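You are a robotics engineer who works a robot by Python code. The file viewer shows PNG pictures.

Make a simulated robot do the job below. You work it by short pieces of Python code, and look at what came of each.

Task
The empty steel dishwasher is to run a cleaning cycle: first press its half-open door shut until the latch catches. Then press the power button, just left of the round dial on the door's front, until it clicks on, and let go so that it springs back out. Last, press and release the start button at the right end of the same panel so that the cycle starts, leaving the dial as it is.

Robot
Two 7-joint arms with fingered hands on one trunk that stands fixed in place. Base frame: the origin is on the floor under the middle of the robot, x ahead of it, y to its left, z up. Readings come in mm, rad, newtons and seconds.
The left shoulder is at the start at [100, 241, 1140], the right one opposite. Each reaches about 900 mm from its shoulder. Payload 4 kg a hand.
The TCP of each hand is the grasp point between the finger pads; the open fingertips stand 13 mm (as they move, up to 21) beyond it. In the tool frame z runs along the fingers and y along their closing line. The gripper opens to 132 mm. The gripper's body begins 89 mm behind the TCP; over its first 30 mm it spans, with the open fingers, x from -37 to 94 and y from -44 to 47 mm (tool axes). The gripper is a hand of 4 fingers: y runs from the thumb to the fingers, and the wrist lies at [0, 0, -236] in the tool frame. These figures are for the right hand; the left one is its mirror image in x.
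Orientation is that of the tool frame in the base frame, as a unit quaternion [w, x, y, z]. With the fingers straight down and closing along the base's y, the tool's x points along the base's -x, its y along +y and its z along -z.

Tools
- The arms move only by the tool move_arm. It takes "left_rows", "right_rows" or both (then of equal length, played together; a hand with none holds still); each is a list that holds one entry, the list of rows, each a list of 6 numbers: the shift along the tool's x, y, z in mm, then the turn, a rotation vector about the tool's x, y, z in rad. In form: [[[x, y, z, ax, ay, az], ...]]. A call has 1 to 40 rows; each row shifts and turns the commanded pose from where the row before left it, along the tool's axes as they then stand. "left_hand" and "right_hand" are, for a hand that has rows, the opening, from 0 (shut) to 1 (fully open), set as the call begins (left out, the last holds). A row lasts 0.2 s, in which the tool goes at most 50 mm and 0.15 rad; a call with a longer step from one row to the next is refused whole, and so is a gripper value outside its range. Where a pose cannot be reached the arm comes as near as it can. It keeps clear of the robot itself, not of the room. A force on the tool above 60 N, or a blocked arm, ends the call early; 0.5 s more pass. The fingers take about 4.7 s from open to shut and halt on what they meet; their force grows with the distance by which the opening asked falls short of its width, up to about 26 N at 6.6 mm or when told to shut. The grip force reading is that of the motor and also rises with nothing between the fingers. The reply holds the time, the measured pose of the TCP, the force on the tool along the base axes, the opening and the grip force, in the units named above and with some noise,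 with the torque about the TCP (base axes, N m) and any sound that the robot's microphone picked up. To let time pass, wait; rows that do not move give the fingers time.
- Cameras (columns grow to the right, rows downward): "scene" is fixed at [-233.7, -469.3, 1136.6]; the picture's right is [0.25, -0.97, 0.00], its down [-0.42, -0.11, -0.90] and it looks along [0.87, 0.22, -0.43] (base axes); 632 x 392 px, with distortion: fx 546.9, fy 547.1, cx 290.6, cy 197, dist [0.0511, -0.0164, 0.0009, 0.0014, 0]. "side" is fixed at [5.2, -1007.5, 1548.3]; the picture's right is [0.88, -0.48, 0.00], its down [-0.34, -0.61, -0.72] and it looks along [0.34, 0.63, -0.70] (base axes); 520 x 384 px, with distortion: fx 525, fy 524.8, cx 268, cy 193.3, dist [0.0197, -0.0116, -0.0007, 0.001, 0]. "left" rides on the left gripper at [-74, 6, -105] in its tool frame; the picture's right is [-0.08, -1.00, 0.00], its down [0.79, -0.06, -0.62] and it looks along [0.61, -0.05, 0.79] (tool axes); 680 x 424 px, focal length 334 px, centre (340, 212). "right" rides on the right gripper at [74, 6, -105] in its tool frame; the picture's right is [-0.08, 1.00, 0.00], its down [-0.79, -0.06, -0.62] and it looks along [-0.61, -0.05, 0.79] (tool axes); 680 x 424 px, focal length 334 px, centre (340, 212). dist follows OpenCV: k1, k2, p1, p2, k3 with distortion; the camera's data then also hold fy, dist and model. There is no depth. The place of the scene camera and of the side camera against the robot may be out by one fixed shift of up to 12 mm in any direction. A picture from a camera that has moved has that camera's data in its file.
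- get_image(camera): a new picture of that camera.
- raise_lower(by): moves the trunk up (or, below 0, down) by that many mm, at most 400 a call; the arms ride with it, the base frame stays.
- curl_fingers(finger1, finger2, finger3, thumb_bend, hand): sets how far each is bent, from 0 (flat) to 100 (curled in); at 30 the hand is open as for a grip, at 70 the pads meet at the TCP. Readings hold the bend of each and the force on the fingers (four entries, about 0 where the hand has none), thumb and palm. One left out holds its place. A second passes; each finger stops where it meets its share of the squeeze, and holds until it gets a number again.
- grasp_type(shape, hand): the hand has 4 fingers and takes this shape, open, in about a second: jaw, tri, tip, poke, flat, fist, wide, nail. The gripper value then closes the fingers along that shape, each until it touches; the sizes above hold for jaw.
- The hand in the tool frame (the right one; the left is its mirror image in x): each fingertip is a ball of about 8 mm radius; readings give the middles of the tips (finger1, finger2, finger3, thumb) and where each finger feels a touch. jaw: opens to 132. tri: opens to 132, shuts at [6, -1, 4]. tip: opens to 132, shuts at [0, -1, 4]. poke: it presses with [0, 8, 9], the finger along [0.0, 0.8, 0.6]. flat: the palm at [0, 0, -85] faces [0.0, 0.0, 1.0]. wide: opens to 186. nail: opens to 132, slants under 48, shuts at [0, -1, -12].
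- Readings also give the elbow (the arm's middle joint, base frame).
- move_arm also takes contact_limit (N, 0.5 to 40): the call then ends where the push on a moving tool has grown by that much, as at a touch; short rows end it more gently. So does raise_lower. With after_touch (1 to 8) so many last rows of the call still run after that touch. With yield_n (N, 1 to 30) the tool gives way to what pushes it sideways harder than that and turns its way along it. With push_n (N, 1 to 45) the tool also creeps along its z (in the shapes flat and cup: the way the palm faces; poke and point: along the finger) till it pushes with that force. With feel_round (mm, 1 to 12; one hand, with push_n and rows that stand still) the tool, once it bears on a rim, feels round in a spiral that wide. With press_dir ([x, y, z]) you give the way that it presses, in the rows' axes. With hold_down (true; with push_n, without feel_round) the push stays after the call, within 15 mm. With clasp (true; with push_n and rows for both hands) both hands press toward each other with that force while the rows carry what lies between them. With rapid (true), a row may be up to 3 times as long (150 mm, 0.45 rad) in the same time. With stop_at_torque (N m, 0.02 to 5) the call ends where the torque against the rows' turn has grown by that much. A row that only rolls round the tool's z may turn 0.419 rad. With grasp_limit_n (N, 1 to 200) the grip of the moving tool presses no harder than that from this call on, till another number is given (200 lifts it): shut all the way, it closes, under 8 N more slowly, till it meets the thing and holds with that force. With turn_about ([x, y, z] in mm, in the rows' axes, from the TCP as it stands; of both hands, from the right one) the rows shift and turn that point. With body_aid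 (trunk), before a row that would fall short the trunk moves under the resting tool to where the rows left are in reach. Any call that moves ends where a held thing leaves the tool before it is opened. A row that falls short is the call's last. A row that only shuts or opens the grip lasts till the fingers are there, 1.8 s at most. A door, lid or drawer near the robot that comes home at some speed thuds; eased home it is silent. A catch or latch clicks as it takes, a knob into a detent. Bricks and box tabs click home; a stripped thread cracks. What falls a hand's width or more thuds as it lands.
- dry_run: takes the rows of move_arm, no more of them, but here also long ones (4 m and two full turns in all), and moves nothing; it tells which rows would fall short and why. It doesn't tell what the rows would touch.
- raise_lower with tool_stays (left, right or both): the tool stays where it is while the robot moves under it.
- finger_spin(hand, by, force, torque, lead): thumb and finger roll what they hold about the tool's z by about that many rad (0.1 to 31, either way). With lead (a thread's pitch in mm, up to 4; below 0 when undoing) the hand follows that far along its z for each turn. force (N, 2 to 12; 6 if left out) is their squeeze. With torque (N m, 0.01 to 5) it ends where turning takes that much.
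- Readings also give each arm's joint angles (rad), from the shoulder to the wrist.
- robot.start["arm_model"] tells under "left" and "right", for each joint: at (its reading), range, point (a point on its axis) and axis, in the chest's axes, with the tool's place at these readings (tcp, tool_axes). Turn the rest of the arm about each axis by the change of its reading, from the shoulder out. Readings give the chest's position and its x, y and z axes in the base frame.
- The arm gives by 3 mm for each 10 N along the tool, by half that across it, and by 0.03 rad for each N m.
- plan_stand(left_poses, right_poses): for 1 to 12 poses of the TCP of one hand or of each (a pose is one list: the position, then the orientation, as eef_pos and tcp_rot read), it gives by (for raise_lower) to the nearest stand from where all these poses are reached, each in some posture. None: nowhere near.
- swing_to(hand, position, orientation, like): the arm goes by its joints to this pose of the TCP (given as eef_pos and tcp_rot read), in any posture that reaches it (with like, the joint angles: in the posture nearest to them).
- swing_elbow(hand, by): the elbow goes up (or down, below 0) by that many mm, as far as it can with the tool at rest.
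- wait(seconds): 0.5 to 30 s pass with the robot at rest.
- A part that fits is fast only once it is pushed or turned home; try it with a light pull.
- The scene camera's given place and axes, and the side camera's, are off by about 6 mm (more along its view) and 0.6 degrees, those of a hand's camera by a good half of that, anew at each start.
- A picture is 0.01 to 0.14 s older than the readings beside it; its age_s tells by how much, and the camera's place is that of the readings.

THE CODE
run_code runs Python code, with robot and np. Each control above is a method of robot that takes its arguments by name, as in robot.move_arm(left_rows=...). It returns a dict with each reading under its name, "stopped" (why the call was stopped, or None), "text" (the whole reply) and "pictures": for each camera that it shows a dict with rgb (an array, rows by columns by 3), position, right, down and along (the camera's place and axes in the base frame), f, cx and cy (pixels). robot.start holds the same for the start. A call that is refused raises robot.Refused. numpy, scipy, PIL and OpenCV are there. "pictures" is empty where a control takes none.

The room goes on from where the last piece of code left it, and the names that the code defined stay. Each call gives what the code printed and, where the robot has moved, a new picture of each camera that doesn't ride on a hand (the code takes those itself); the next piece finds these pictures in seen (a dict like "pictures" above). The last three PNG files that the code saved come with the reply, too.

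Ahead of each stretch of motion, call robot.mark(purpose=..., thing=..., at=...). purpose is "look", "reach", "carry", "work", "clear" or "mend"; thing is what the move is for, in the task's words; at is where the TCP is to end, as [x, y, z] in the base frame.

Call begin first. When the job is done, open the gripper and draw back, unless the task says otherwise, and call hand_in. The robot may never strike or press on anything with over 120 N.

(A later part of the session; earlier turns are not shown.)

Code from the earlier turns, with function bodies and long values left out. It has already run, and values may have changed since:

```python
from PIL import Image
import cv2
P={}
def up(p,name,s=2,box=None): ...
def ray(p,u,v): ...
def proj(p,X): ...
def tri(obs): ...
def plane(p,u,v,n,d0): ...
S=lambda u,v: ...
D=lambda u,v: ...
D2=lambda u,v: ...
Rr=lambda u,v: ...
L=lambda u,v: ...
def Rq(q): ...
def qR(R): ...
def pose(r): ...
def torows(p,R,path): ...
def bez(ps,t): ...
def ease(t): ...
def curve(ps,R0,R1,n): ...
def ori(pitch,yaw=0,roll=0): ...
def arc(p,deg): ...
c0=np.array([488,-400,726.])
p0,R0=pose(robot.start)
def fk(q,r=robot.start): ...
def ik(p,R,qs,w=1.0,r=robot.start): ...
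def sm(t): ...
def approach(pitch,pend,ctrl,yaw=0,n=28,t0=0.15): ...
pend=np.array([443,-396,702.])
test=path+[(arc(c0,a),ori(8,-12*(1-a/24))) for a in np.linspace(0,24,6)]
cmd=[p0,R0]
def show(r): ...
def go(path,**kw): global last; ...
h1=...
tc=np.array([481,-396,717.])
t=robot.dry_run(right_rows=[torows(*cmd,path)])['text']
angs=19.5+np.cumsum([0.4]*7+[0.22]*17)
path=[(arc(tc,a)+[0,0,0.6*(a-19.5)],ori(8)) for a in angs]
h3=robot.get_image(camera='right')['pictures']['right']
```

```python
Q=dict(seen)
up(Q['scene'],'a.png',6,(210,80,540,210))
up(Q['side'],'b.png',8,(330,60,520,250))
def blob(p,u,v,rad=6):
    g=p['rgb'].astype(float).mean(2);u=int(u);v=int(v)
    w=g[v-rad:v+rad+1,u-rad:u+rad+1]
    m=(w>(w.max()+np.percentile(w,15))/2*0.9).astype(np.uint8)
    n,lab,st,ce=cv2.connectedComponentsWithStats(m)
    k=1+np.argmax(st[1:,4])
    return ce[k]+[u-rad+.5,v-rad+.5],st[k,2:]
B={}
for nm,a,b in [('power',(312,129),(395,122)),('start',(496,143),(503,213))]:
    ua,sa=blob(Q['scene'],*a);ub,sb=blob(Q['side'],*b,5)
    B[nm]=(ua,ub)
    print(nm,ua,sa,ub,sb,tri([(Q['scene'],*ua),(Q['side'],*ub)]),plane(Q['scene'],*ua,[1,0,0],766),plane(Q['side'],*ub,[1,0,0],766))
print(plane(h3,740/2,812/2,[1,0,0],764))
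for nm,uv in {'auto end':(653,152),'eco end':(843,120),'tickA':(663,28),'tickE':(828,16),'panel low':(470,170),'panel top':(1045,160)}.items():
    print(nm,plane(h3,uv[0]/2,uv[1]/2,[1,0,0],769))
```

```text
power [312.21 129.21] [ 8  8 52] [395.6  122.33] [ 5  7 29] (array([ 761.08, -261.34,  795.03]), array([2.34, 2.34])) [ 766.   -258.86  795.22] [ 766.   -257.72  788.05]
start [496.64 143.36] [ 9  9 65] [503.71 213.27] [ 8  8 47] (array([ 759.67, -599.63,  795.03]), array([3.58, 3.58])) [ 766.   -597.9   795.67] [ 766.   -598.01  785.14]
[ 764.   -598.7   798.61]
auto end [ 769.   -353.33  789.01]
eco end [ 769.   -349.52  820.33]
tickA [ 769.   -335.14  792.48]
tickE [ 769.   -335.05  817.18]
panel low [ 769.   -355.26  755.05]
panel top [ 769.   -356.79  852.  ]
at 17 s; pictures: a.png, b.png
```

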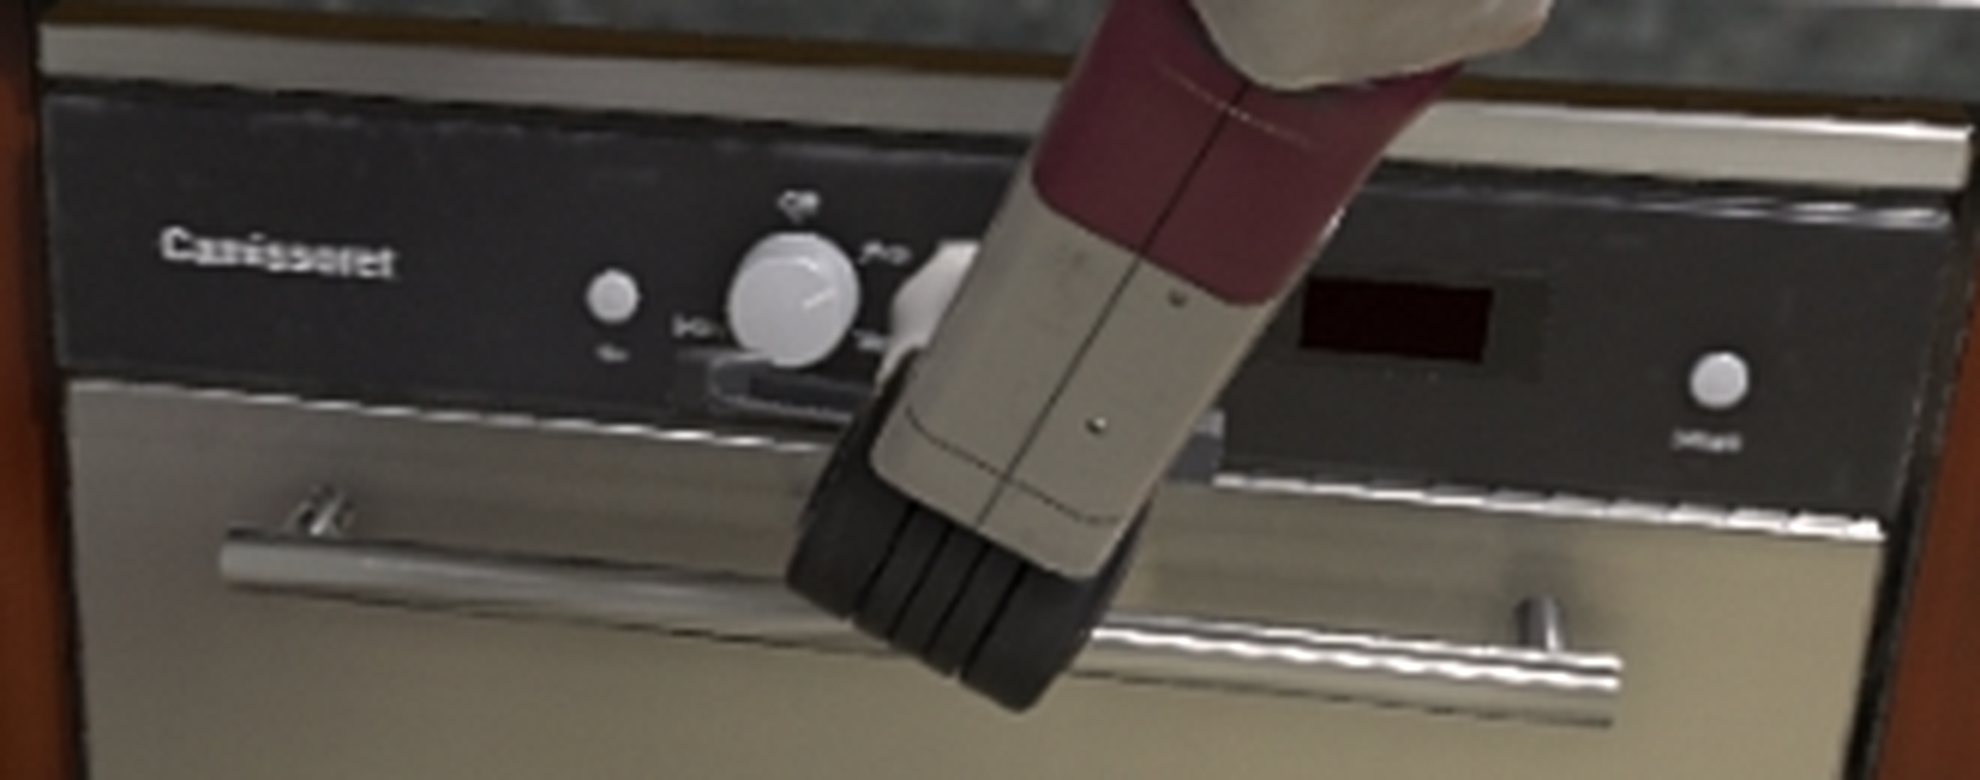

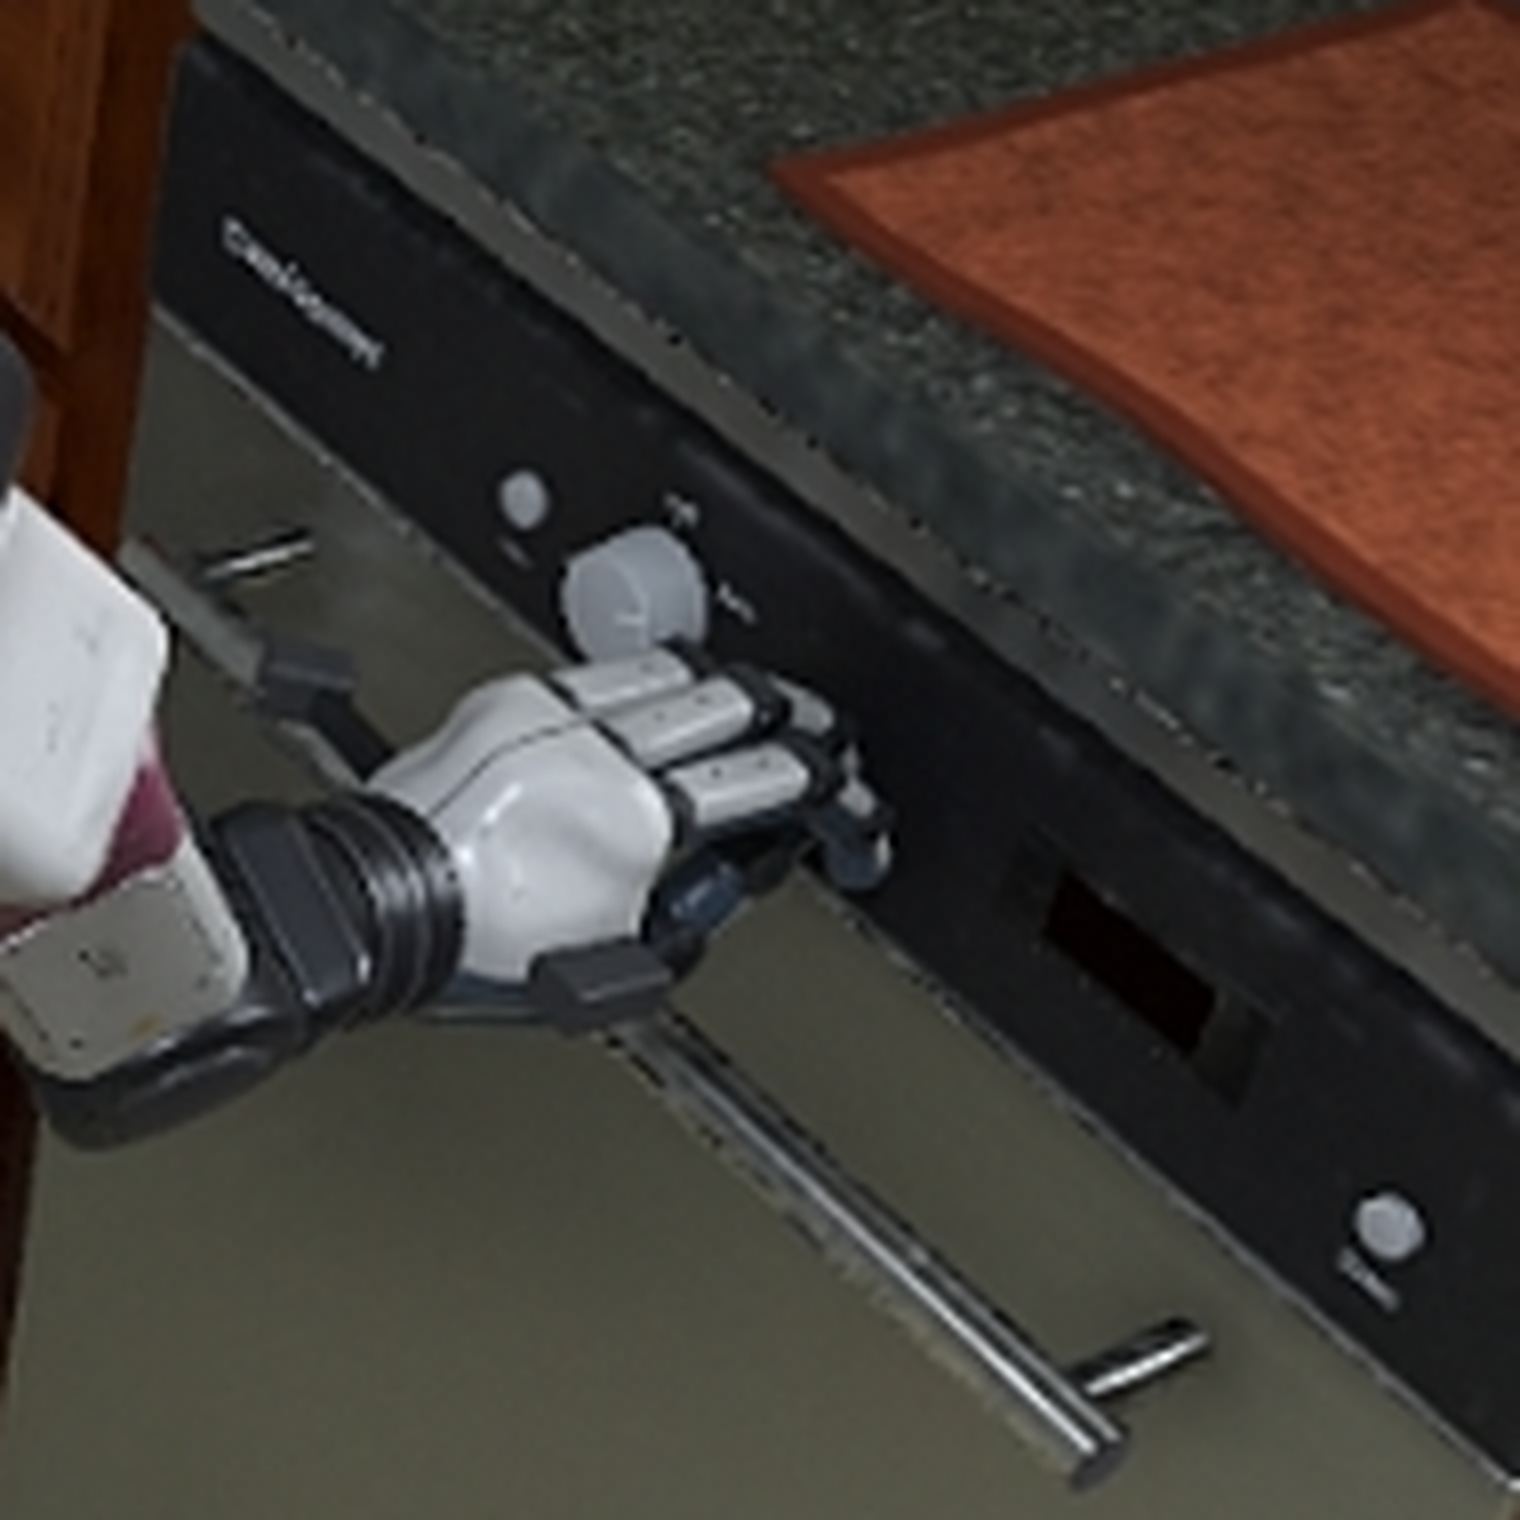

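```python
pp=np.array([678,-258,795.])
path=curve([cmd[0],[675,-398,795],[672,-350,795],pp],cmd[1],ori(8),10)
print(np.array([p for p,R in path]))
t=robot.dry_run(right_rows=[torows(*cmd,path)])['text'];print(t)
if t.startswith('every row'):
    robot.mark(purpose='reach',thing='power button',at=pp.tolist())
    r=go(path)
    r=robot.grasp_type(shape='poke',hand='right');show(r);last=r
    h4=robot.get_image(camera='right')['pictures']['right'];up(h4,'right.png',2)
    s4=robot.get_image(camera='side')['pictures']['side'];up(s4,'b.png',8,(290,50,480,210))
```

```text
[[ 741.8  -395.03  792.7 ]
 [ 724.53 -392.92  793.29]
 [ 707.9  -387.3   793.86]
 [ 694.17 -377.15  794.32]
 [ 684.44 -362.14  794.65]
 [ 678.74 -342.75  794.85]
 [ 676.35 -320.3   794.95]
 [ 676.13 -296.88  794.99]
 [ 676.98 -275.12  795.  ]
 [ 678.   -258.    795.  ]]
every row is in reach
right fingertips at the last pose, as now bent (base frame): [[680.0, -235.0, 789.0], [687.0, -259.0, 803.0], [680.0, -281.0, 789.0], [682.0, -258.0, 793.0]]
stopped None
time_s 19.5
right_eef_pos [681.8, -257.7, 798.1]
right_tcp_rot [0.464, 0.532, 0.533, 0.466]
right_wrist_force [-0.7, -0.1, -0.6]
right_wrist_torque [-0.02, -0.04, 0.02]
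right_finger_gap 0.0
right_grip_force 2.9
right_shape jaw
right_bend [75.0, 69.0, 75.0, 71.0]
right_finger forces [0.0, 0.0, 0.0, 0.0, 0.1, 0.0]
right_fingertips [[23.8, -3.7, 2.2], [-0.3, 8.2, 6.0], [-23.4, -2.8, 1.2], [-0.1, -4.0, -0.2]]
right_joint angles [1.585, 0.709, 0.789, 1.759, -0.538, 1.286, -0.744]
right_elbow [367.7, -447.1, 1067.8]
right joints allow a turn about the tool's z of [4.712, -3.316]
['time_s: 19.5', "right joints allow a turn about the tool's z of: [4.712, -3.316]", 'trunk travel left (down, up): [-156.0, 195.0]', 'chest position: [81.0, 0.1, 1145.2]', 'chest axes: [[0.9815, 0.0, -0.1916], [0.0, 1.0, 0.0], [0.1916, 0.0, 0.9815]]']
stopped None
time_s 21.1
right_eef_pos [681.7, -258.1, 798.0]
right_tcp_rot [0.464, 0.532, 0.533, 0.466]
right_wrist_force [0.2, 0.6, -0.2]
right_wrist_torque [-0.03, 0.02, -0.01]
right_finger_gap 0.0
right_grip_force 0.0
right_shape poke
right_bend [81.0, 76.0, 81.0, 82.0]
right_finger forces [0.0, 0.1, 0.1, 0.1, 0.0, 0.1]
right_fingertips [[23.5, 10.6, -31.0], [-0.8, 15.0, -26.8], [-22.8, 9.4, -32.0], [0.2, -1.0, 1.1]]
right_joint angles [1.585, 0.709, 0.789, 1.759, -0.538, 1.286, -0.742]
right_elbow [367.7, -447.1, 1067.8]
['time_s: 21.1', 'trunk travel left (down, up): [-156.0, 195.0]', 'chest position: [81.1, 0.1, 1145.2]', 'chest axes: [[0.9814, 0.0, -0.1917], [0.0, 1.0, 0.0], [0.1917, 0.0, 0.9814]]']
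at 21 s; pictures: scene, side, right.png, b.png
```

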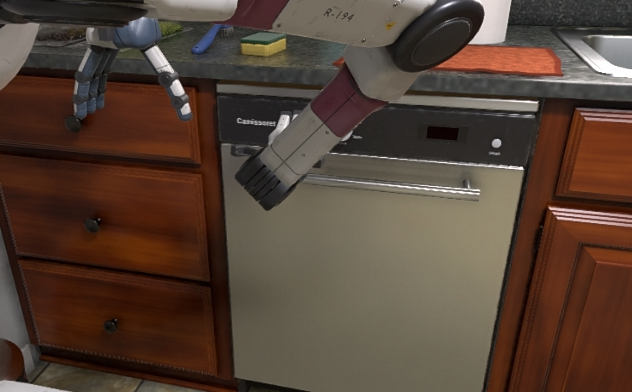

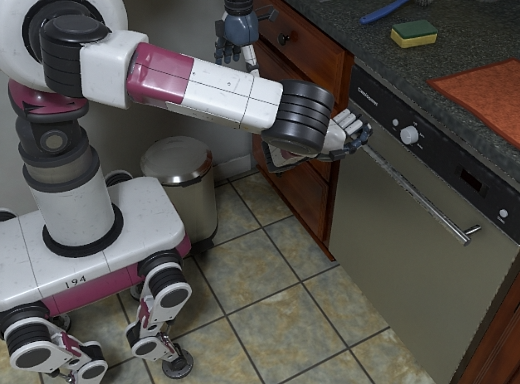

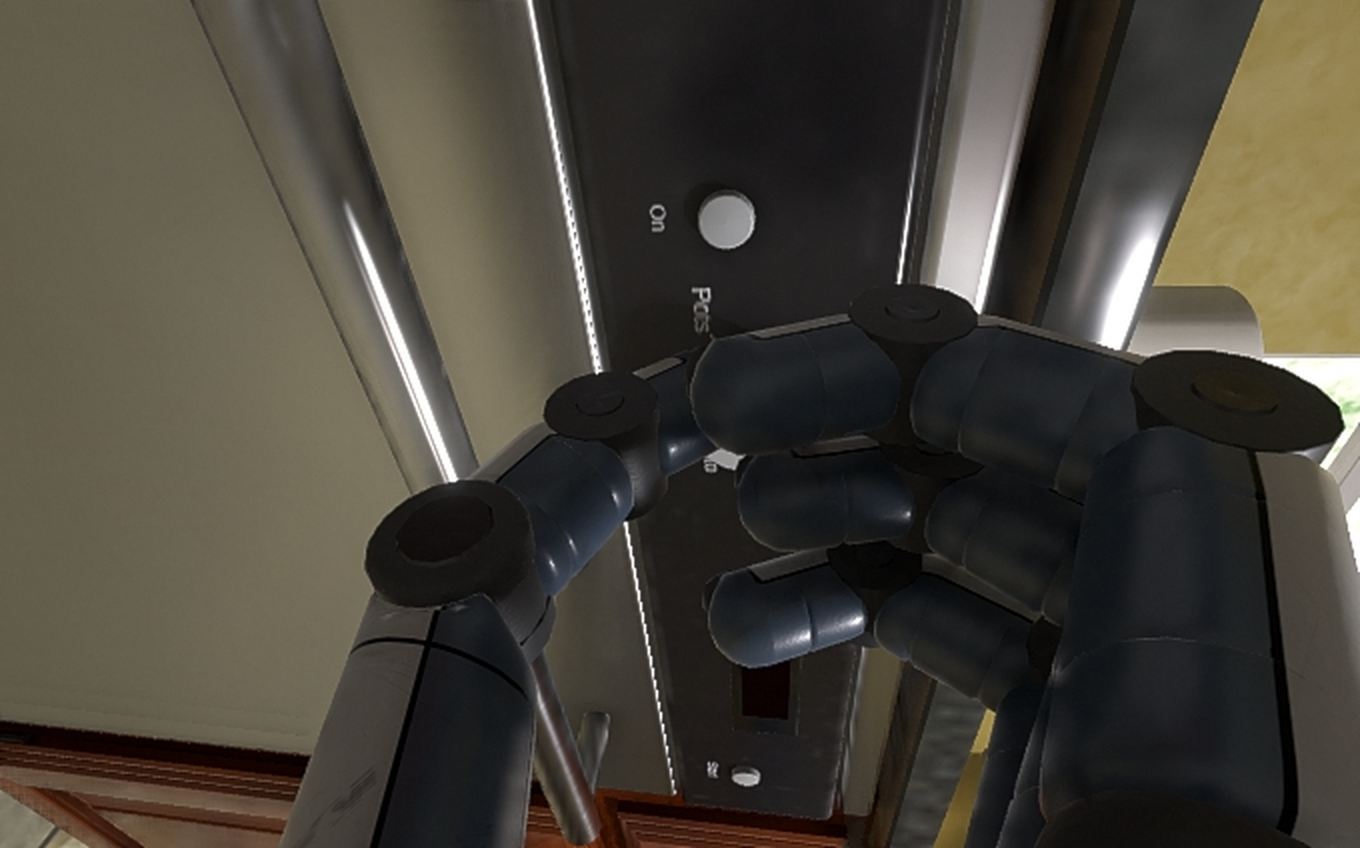

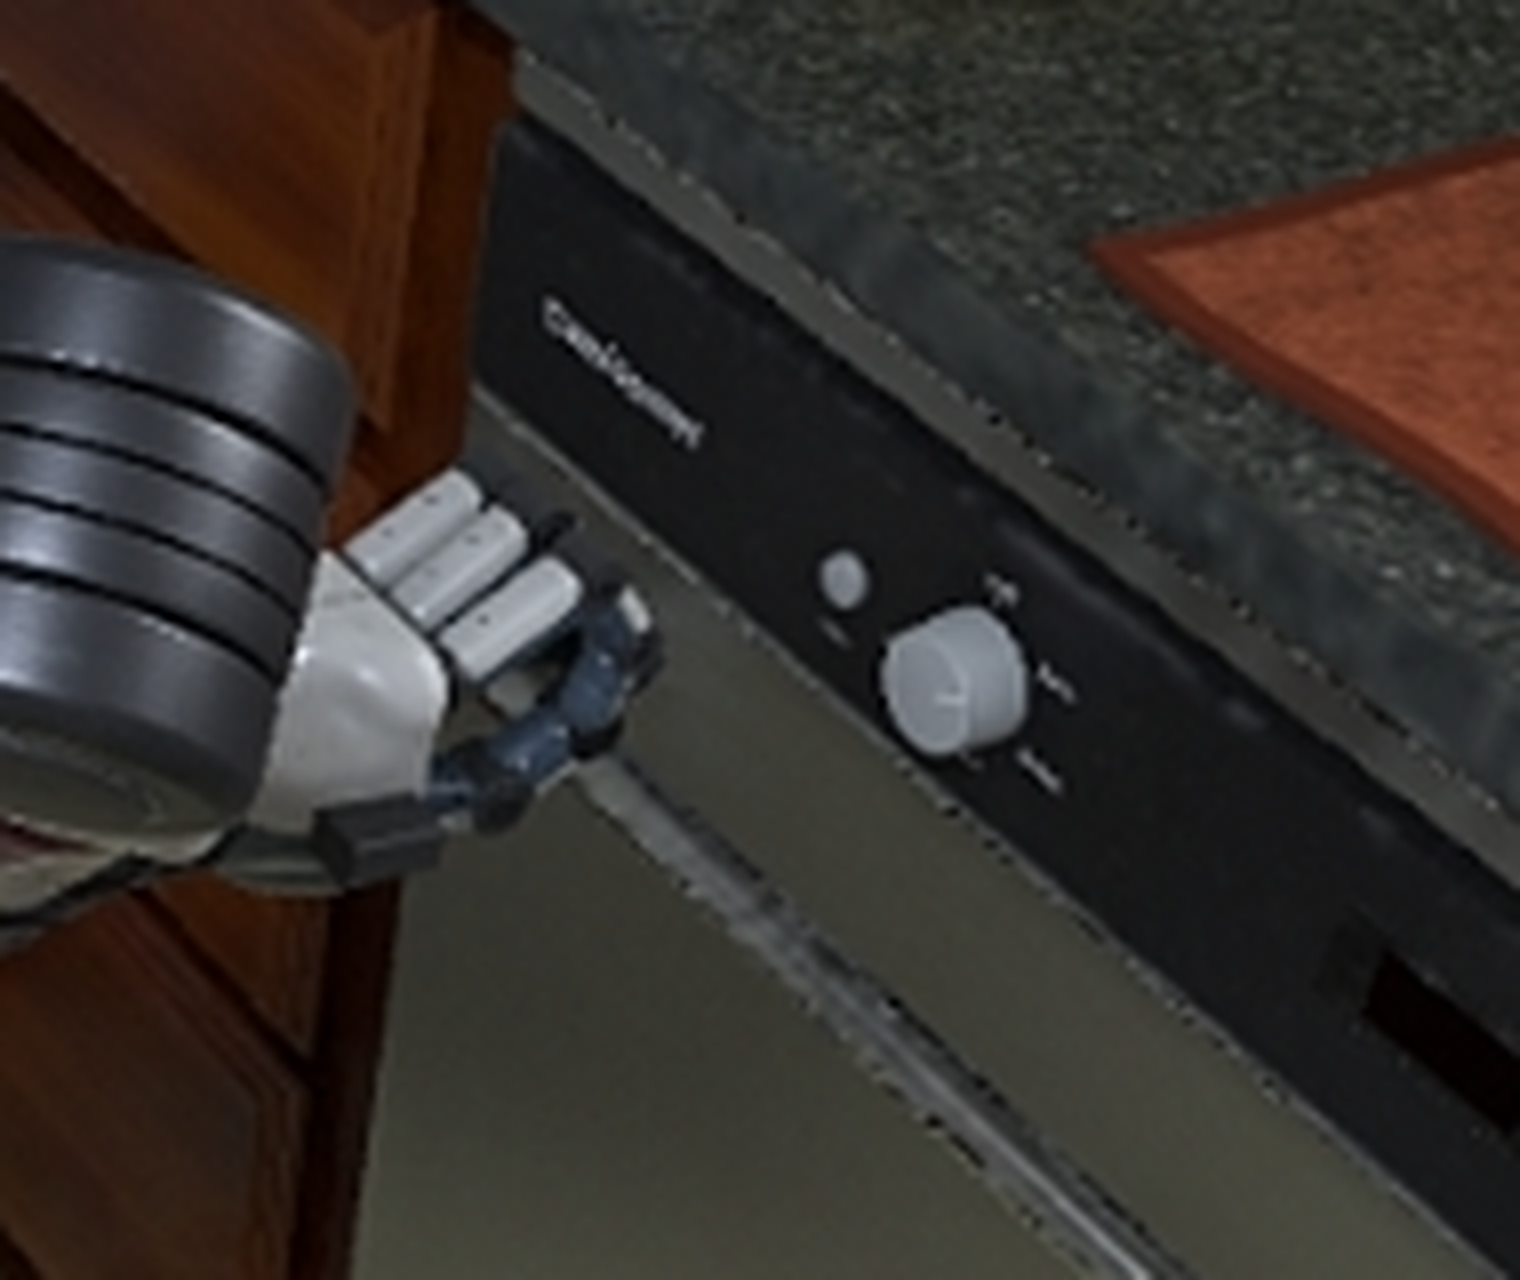

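```python
cmd[:]=pose(last)
print(tri([(h3,653/2,152/2),(h4,711/2,473/2)]))
print(tri([(h3,740/2,812/2),(h4,746/2,778/2)]))
for x in (763,765,767): print(plane(h4,726/2,221.5/2,[1,0,0],x),plane(h4,746/2,779/2,[1,0,0],x))
print(plane(h4,698/2,221/2,[1,0,0],765)-plane(h4,754/2,221/2,[1,0,0],765))
def overlay(h,r,name,extra=[],s=3,box=(200,60,560,360)):
    im=cv2.resize(h['rgb'],None,fx=s,fy=s,interpolation=cv2.INTER_CUBIC)
    im=np.clip(255*(im/255.)**0.65,0,255).astype(np.uint8).copy()
    p,R=pose(r)
    for t in r['right_fingertips']:
        X=p+R.apply(t);uv=proj(h,X)*s;rad=8*h['f']/((X-h['position'])@h['along'])*s
        cv2.circle(im,tuple(int(a) for a in uv),int(rad),(255,0,0),1)
    for X in extra:
        uv=proj(h,X)*s;cv2.drawMarker(im,tuple(int(a) for a in uv),(0,255,0),cv2.MARKER_CROSS,14,1)
    Image.fromarray(im).crop(tuple(s*b for b in box)).save(name)
overlay(h4,last,'a.png',s=4)
overlay(P['right'],robot.start,'b.png',s=2,box=(0,0,680,424))
```

```text
(array([ 764.15, -351.85,  790.66]), array([0.61, 0.61]))
(array([ 755.17, -577.13,  800.44]), array([0.69, 0.69]))
[ 763.   -254.31  800.43] [ 763.   -596.54  800.32]
[ 765.   -255.09  800.24] [ 765.   -601.05  800.13]
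[ 767.   -255.87  800.05] [ 767.   -605.56  799.94]
[  0.     0.41 -16.  ]
at 21 s; pictures: a.png, b.png
```

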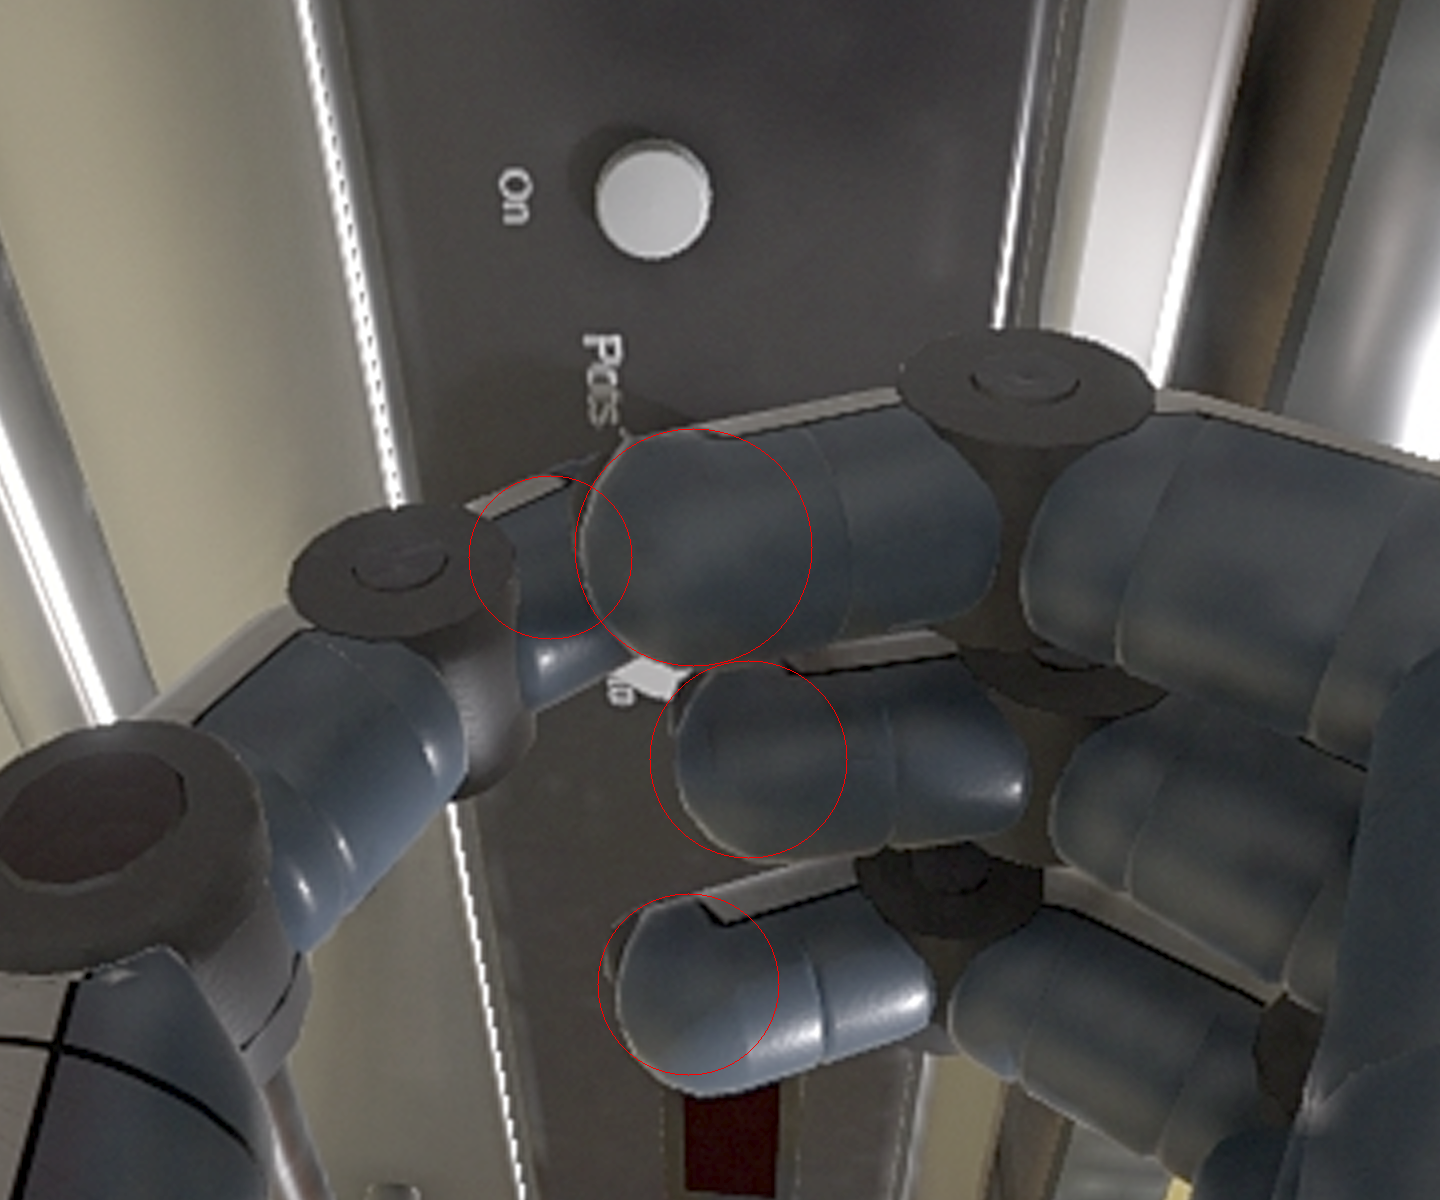

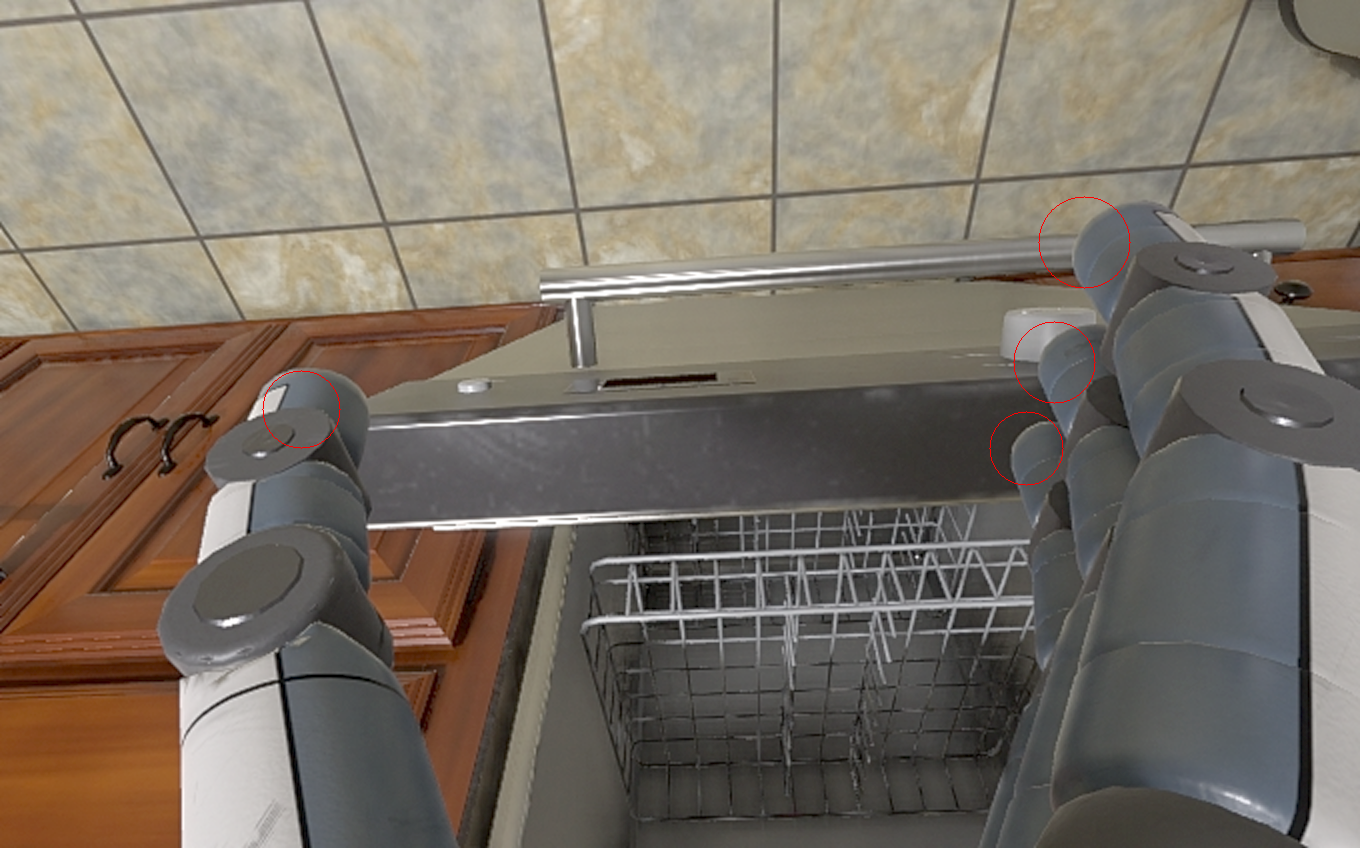

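```python
Rp=ori(12,-10)
pre=np.array([741,-254.5,795.])
path=curve([cmd[0],[715,-254.5,795],pre],cmd[1],Rp,6)
t=robot.dry_run(right_rows=[torows(*cmd,path+[(pre+[25,0,0],Rp)])])['text'];print(t)
if t.startswith('every row'):
    robot.mark(purpose='reach',thing='power button',at=pre.tolist())
    r=go(path)
    h5=robot.get_image(camera='right')['pictures']['right']
    def fix(h):
        h=dict(h);h['position']=h['position']-4.5*h['right']-0.8*h['down'];return h
    overlay(fix(h5),r,'a.png',[[765,-254.5,795.5]],s=4)
    s5=robot.get_image(camera='side')['pictures']['side'];up(s5,'b.png',10,(320,70,460,190))
```

```text
every row is in reach
right fingertips at the last pose, as now bent (base frame): [[743.0, -228.0, 811.0], [744.0, -251.0, 815.0], [734.0, -273.0, 811.0], [767.0, -255.0, 794.0]]
stopped None
time_s 22.7
right_eef_pos [741.7, -254.3, 794.9]
right_tcp_rot [0.484, 0.595, 0.498, 0.404]
right_wrist_force [-0.3, -0.1, 0.4]
right_wrist_torque [0.01, 0.02, 0.01]
right_finger_gap 0.0
right_grip_force 0.1
right_shape poke
right_bend [81.0, 80.0, 81.0, 34.0]
right_finger forces [0.0, 0.1, 0.0, 0.0, 0.0, 0.0]
right_fingertips [[23.5, 10.9, -32.8], [0.4, 12.3, -33.1], [-23.2, 10.4, -33.7], [0.1, 0.7, 3.9]]
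right_joint angles [1.574, 0.571, 0.904, 1.566, -0.239, 1.246, -0.834]
right_elbow [392.0, -403.2, 1062.9]
right joints allow a turn about the tool's z of [4.887, -3.142]
['time_s: 22.7', "right joints allow a turn about the tool's z of: [4.887, -3.142]", 'trunk travel left (down, up): [-156.0, 195.0]', 'chest position: [81.1, 0.1, 1145.2]', 'chest axes: [[0.9814, 0.0, -0.1919], [0.0, 1.0, 0.0], [0.1919, 0.0, 0.9814]]']
at 23 s; pictures: scene, side, a.png, b.png
```

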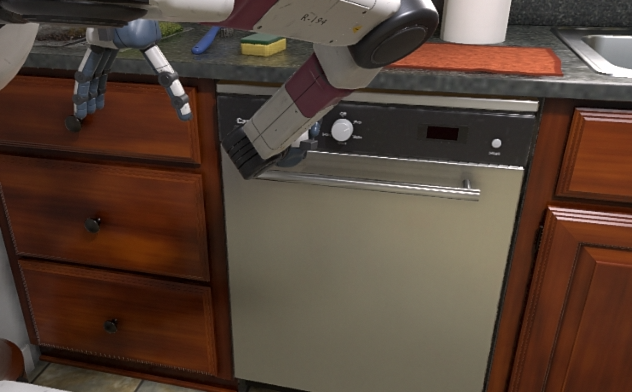

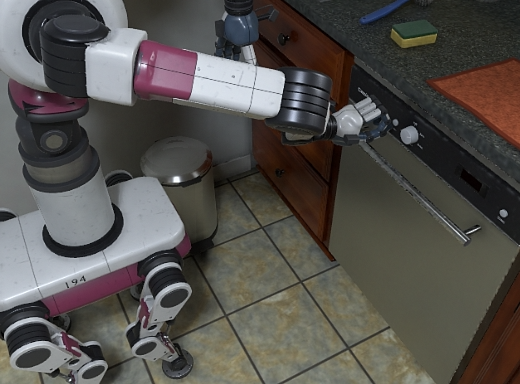

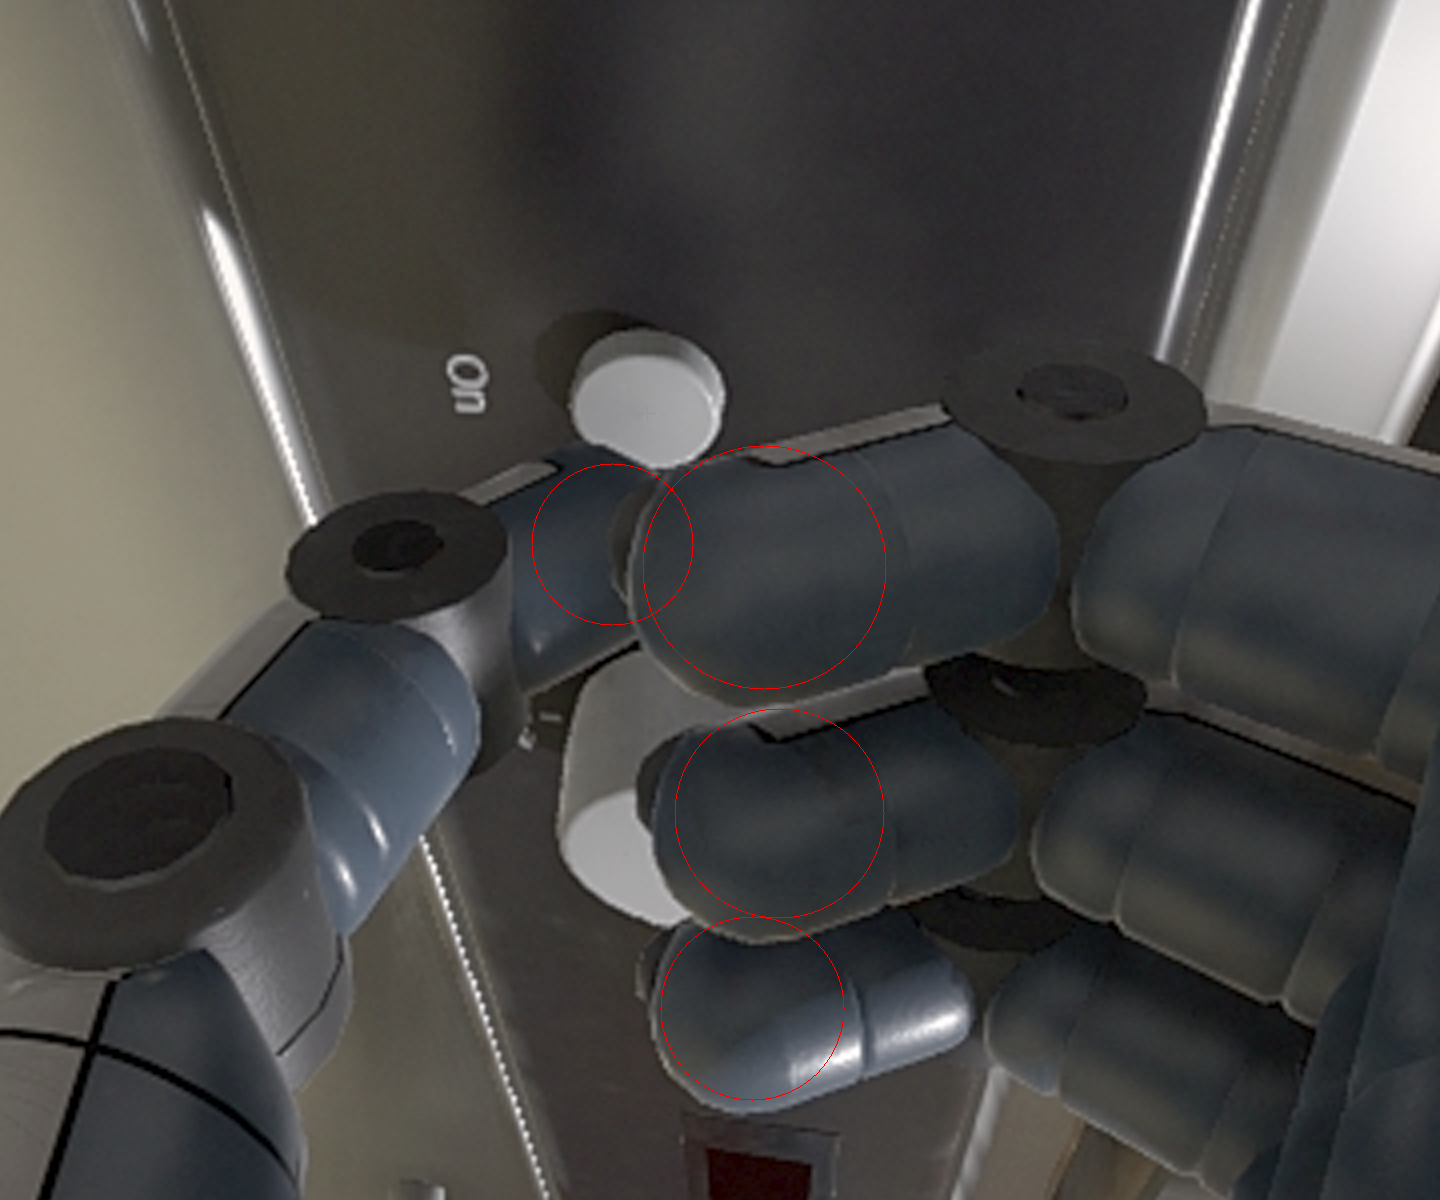

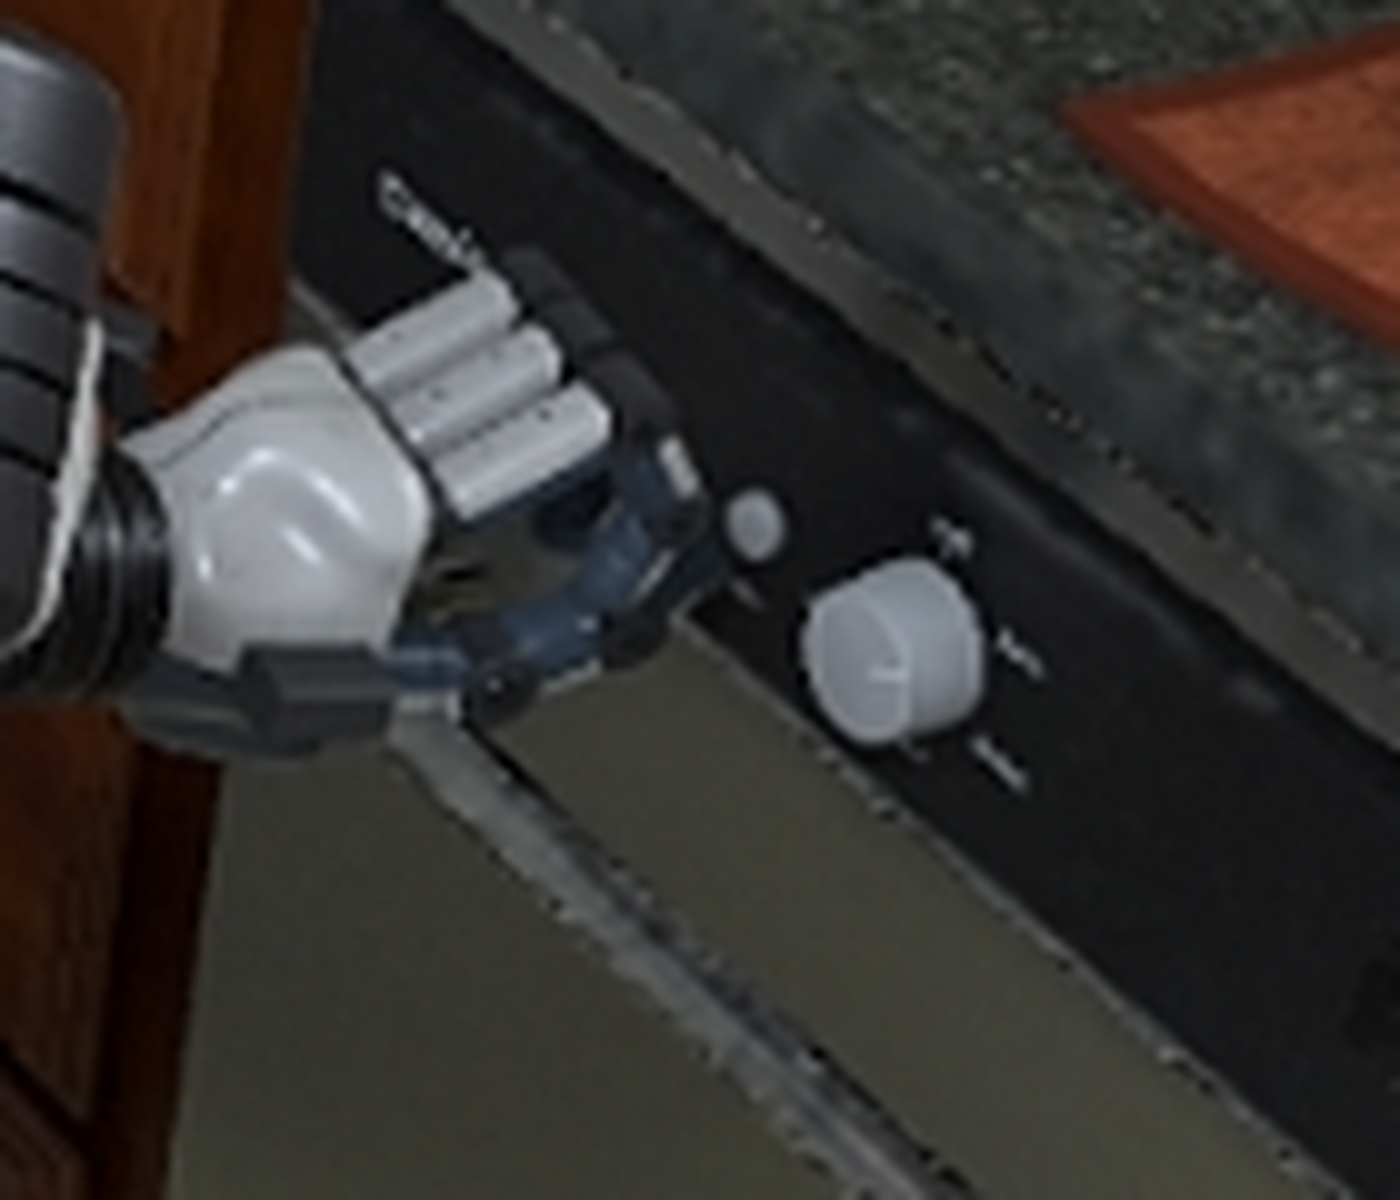

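```python
xs=np.cumsum([3,3,2.5]+[1.5]*11)
path=[(pre+[x,0,0],Rp) for x in xs]
robot.mark(purpose='work',thing='power button',at=[757,-254.5,795])
r=go(path,contact_limit=10)
h6=robot.get_image(camera='right')['pictures']['right']
overlay(fix(h6),r,'a.png',[[765,-254.5,795.5]],s=4,box=(200,60,560,424))
```

```text
stopped stopped in row 9 (right hand): the force on the tool changed by as much as was asked; the commanded pose now lies on the row's line, as far along as the tool got
time_s 25.0
right_eef_pos [750.9, -254.3, 793.0]
right_tcp_rot [0.482, 0.596, 0.5, 0.404]
right_wrist_force [-2.7, 1.4, 0.7]
right_wrist_torque [0.0, 0.01, 0.01]
right_finger_gap 0.0
right_grip_force 0.0
right_shape poke
right_bend [81.0, 80.0, 81.0, 34.0]
right_finger forces [0.1, 0.1, 0.0, 0.0, 3.1, 0.0]
right_fingertips [[23.5, 10.9, -32.8], [0.4, 12.3, -33.1], [-23.2, 10.4, -33.7], [-0.3, 0.7, 3.8]]
right_touch [None, None, None, [6.1, 3.4, 13.6]]
right_joint angles [1.576, 0.553, 0.902, 1.525, -0.229, 1.213, -0.829]
right_elbow [396.5, -401.8, 1066.1]
right joints allow a turn about the tool's z of [4.887, -3.142]
['time_s: 25.0', "right joints allow a turn about the tool's z of: [4.887, -3.142]", 'trunk travel left (down, up): [-156.0, 195.0]', 'chest position: [80.8, 0.1, 1145.2]', 'chest axes: [[0.9815, 0.0, -0.1915], [0.0, 1.0, 0.0], [0.1915, 0.0, 0.9815]]', 'heard: click', "stopped in row 9 (right hand): the force on the tool changed by as much as was asked; the commanded pose now lies on the row's line, as far along as the tool got"]
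at 25 s; pictures: scene, side, a.png
```

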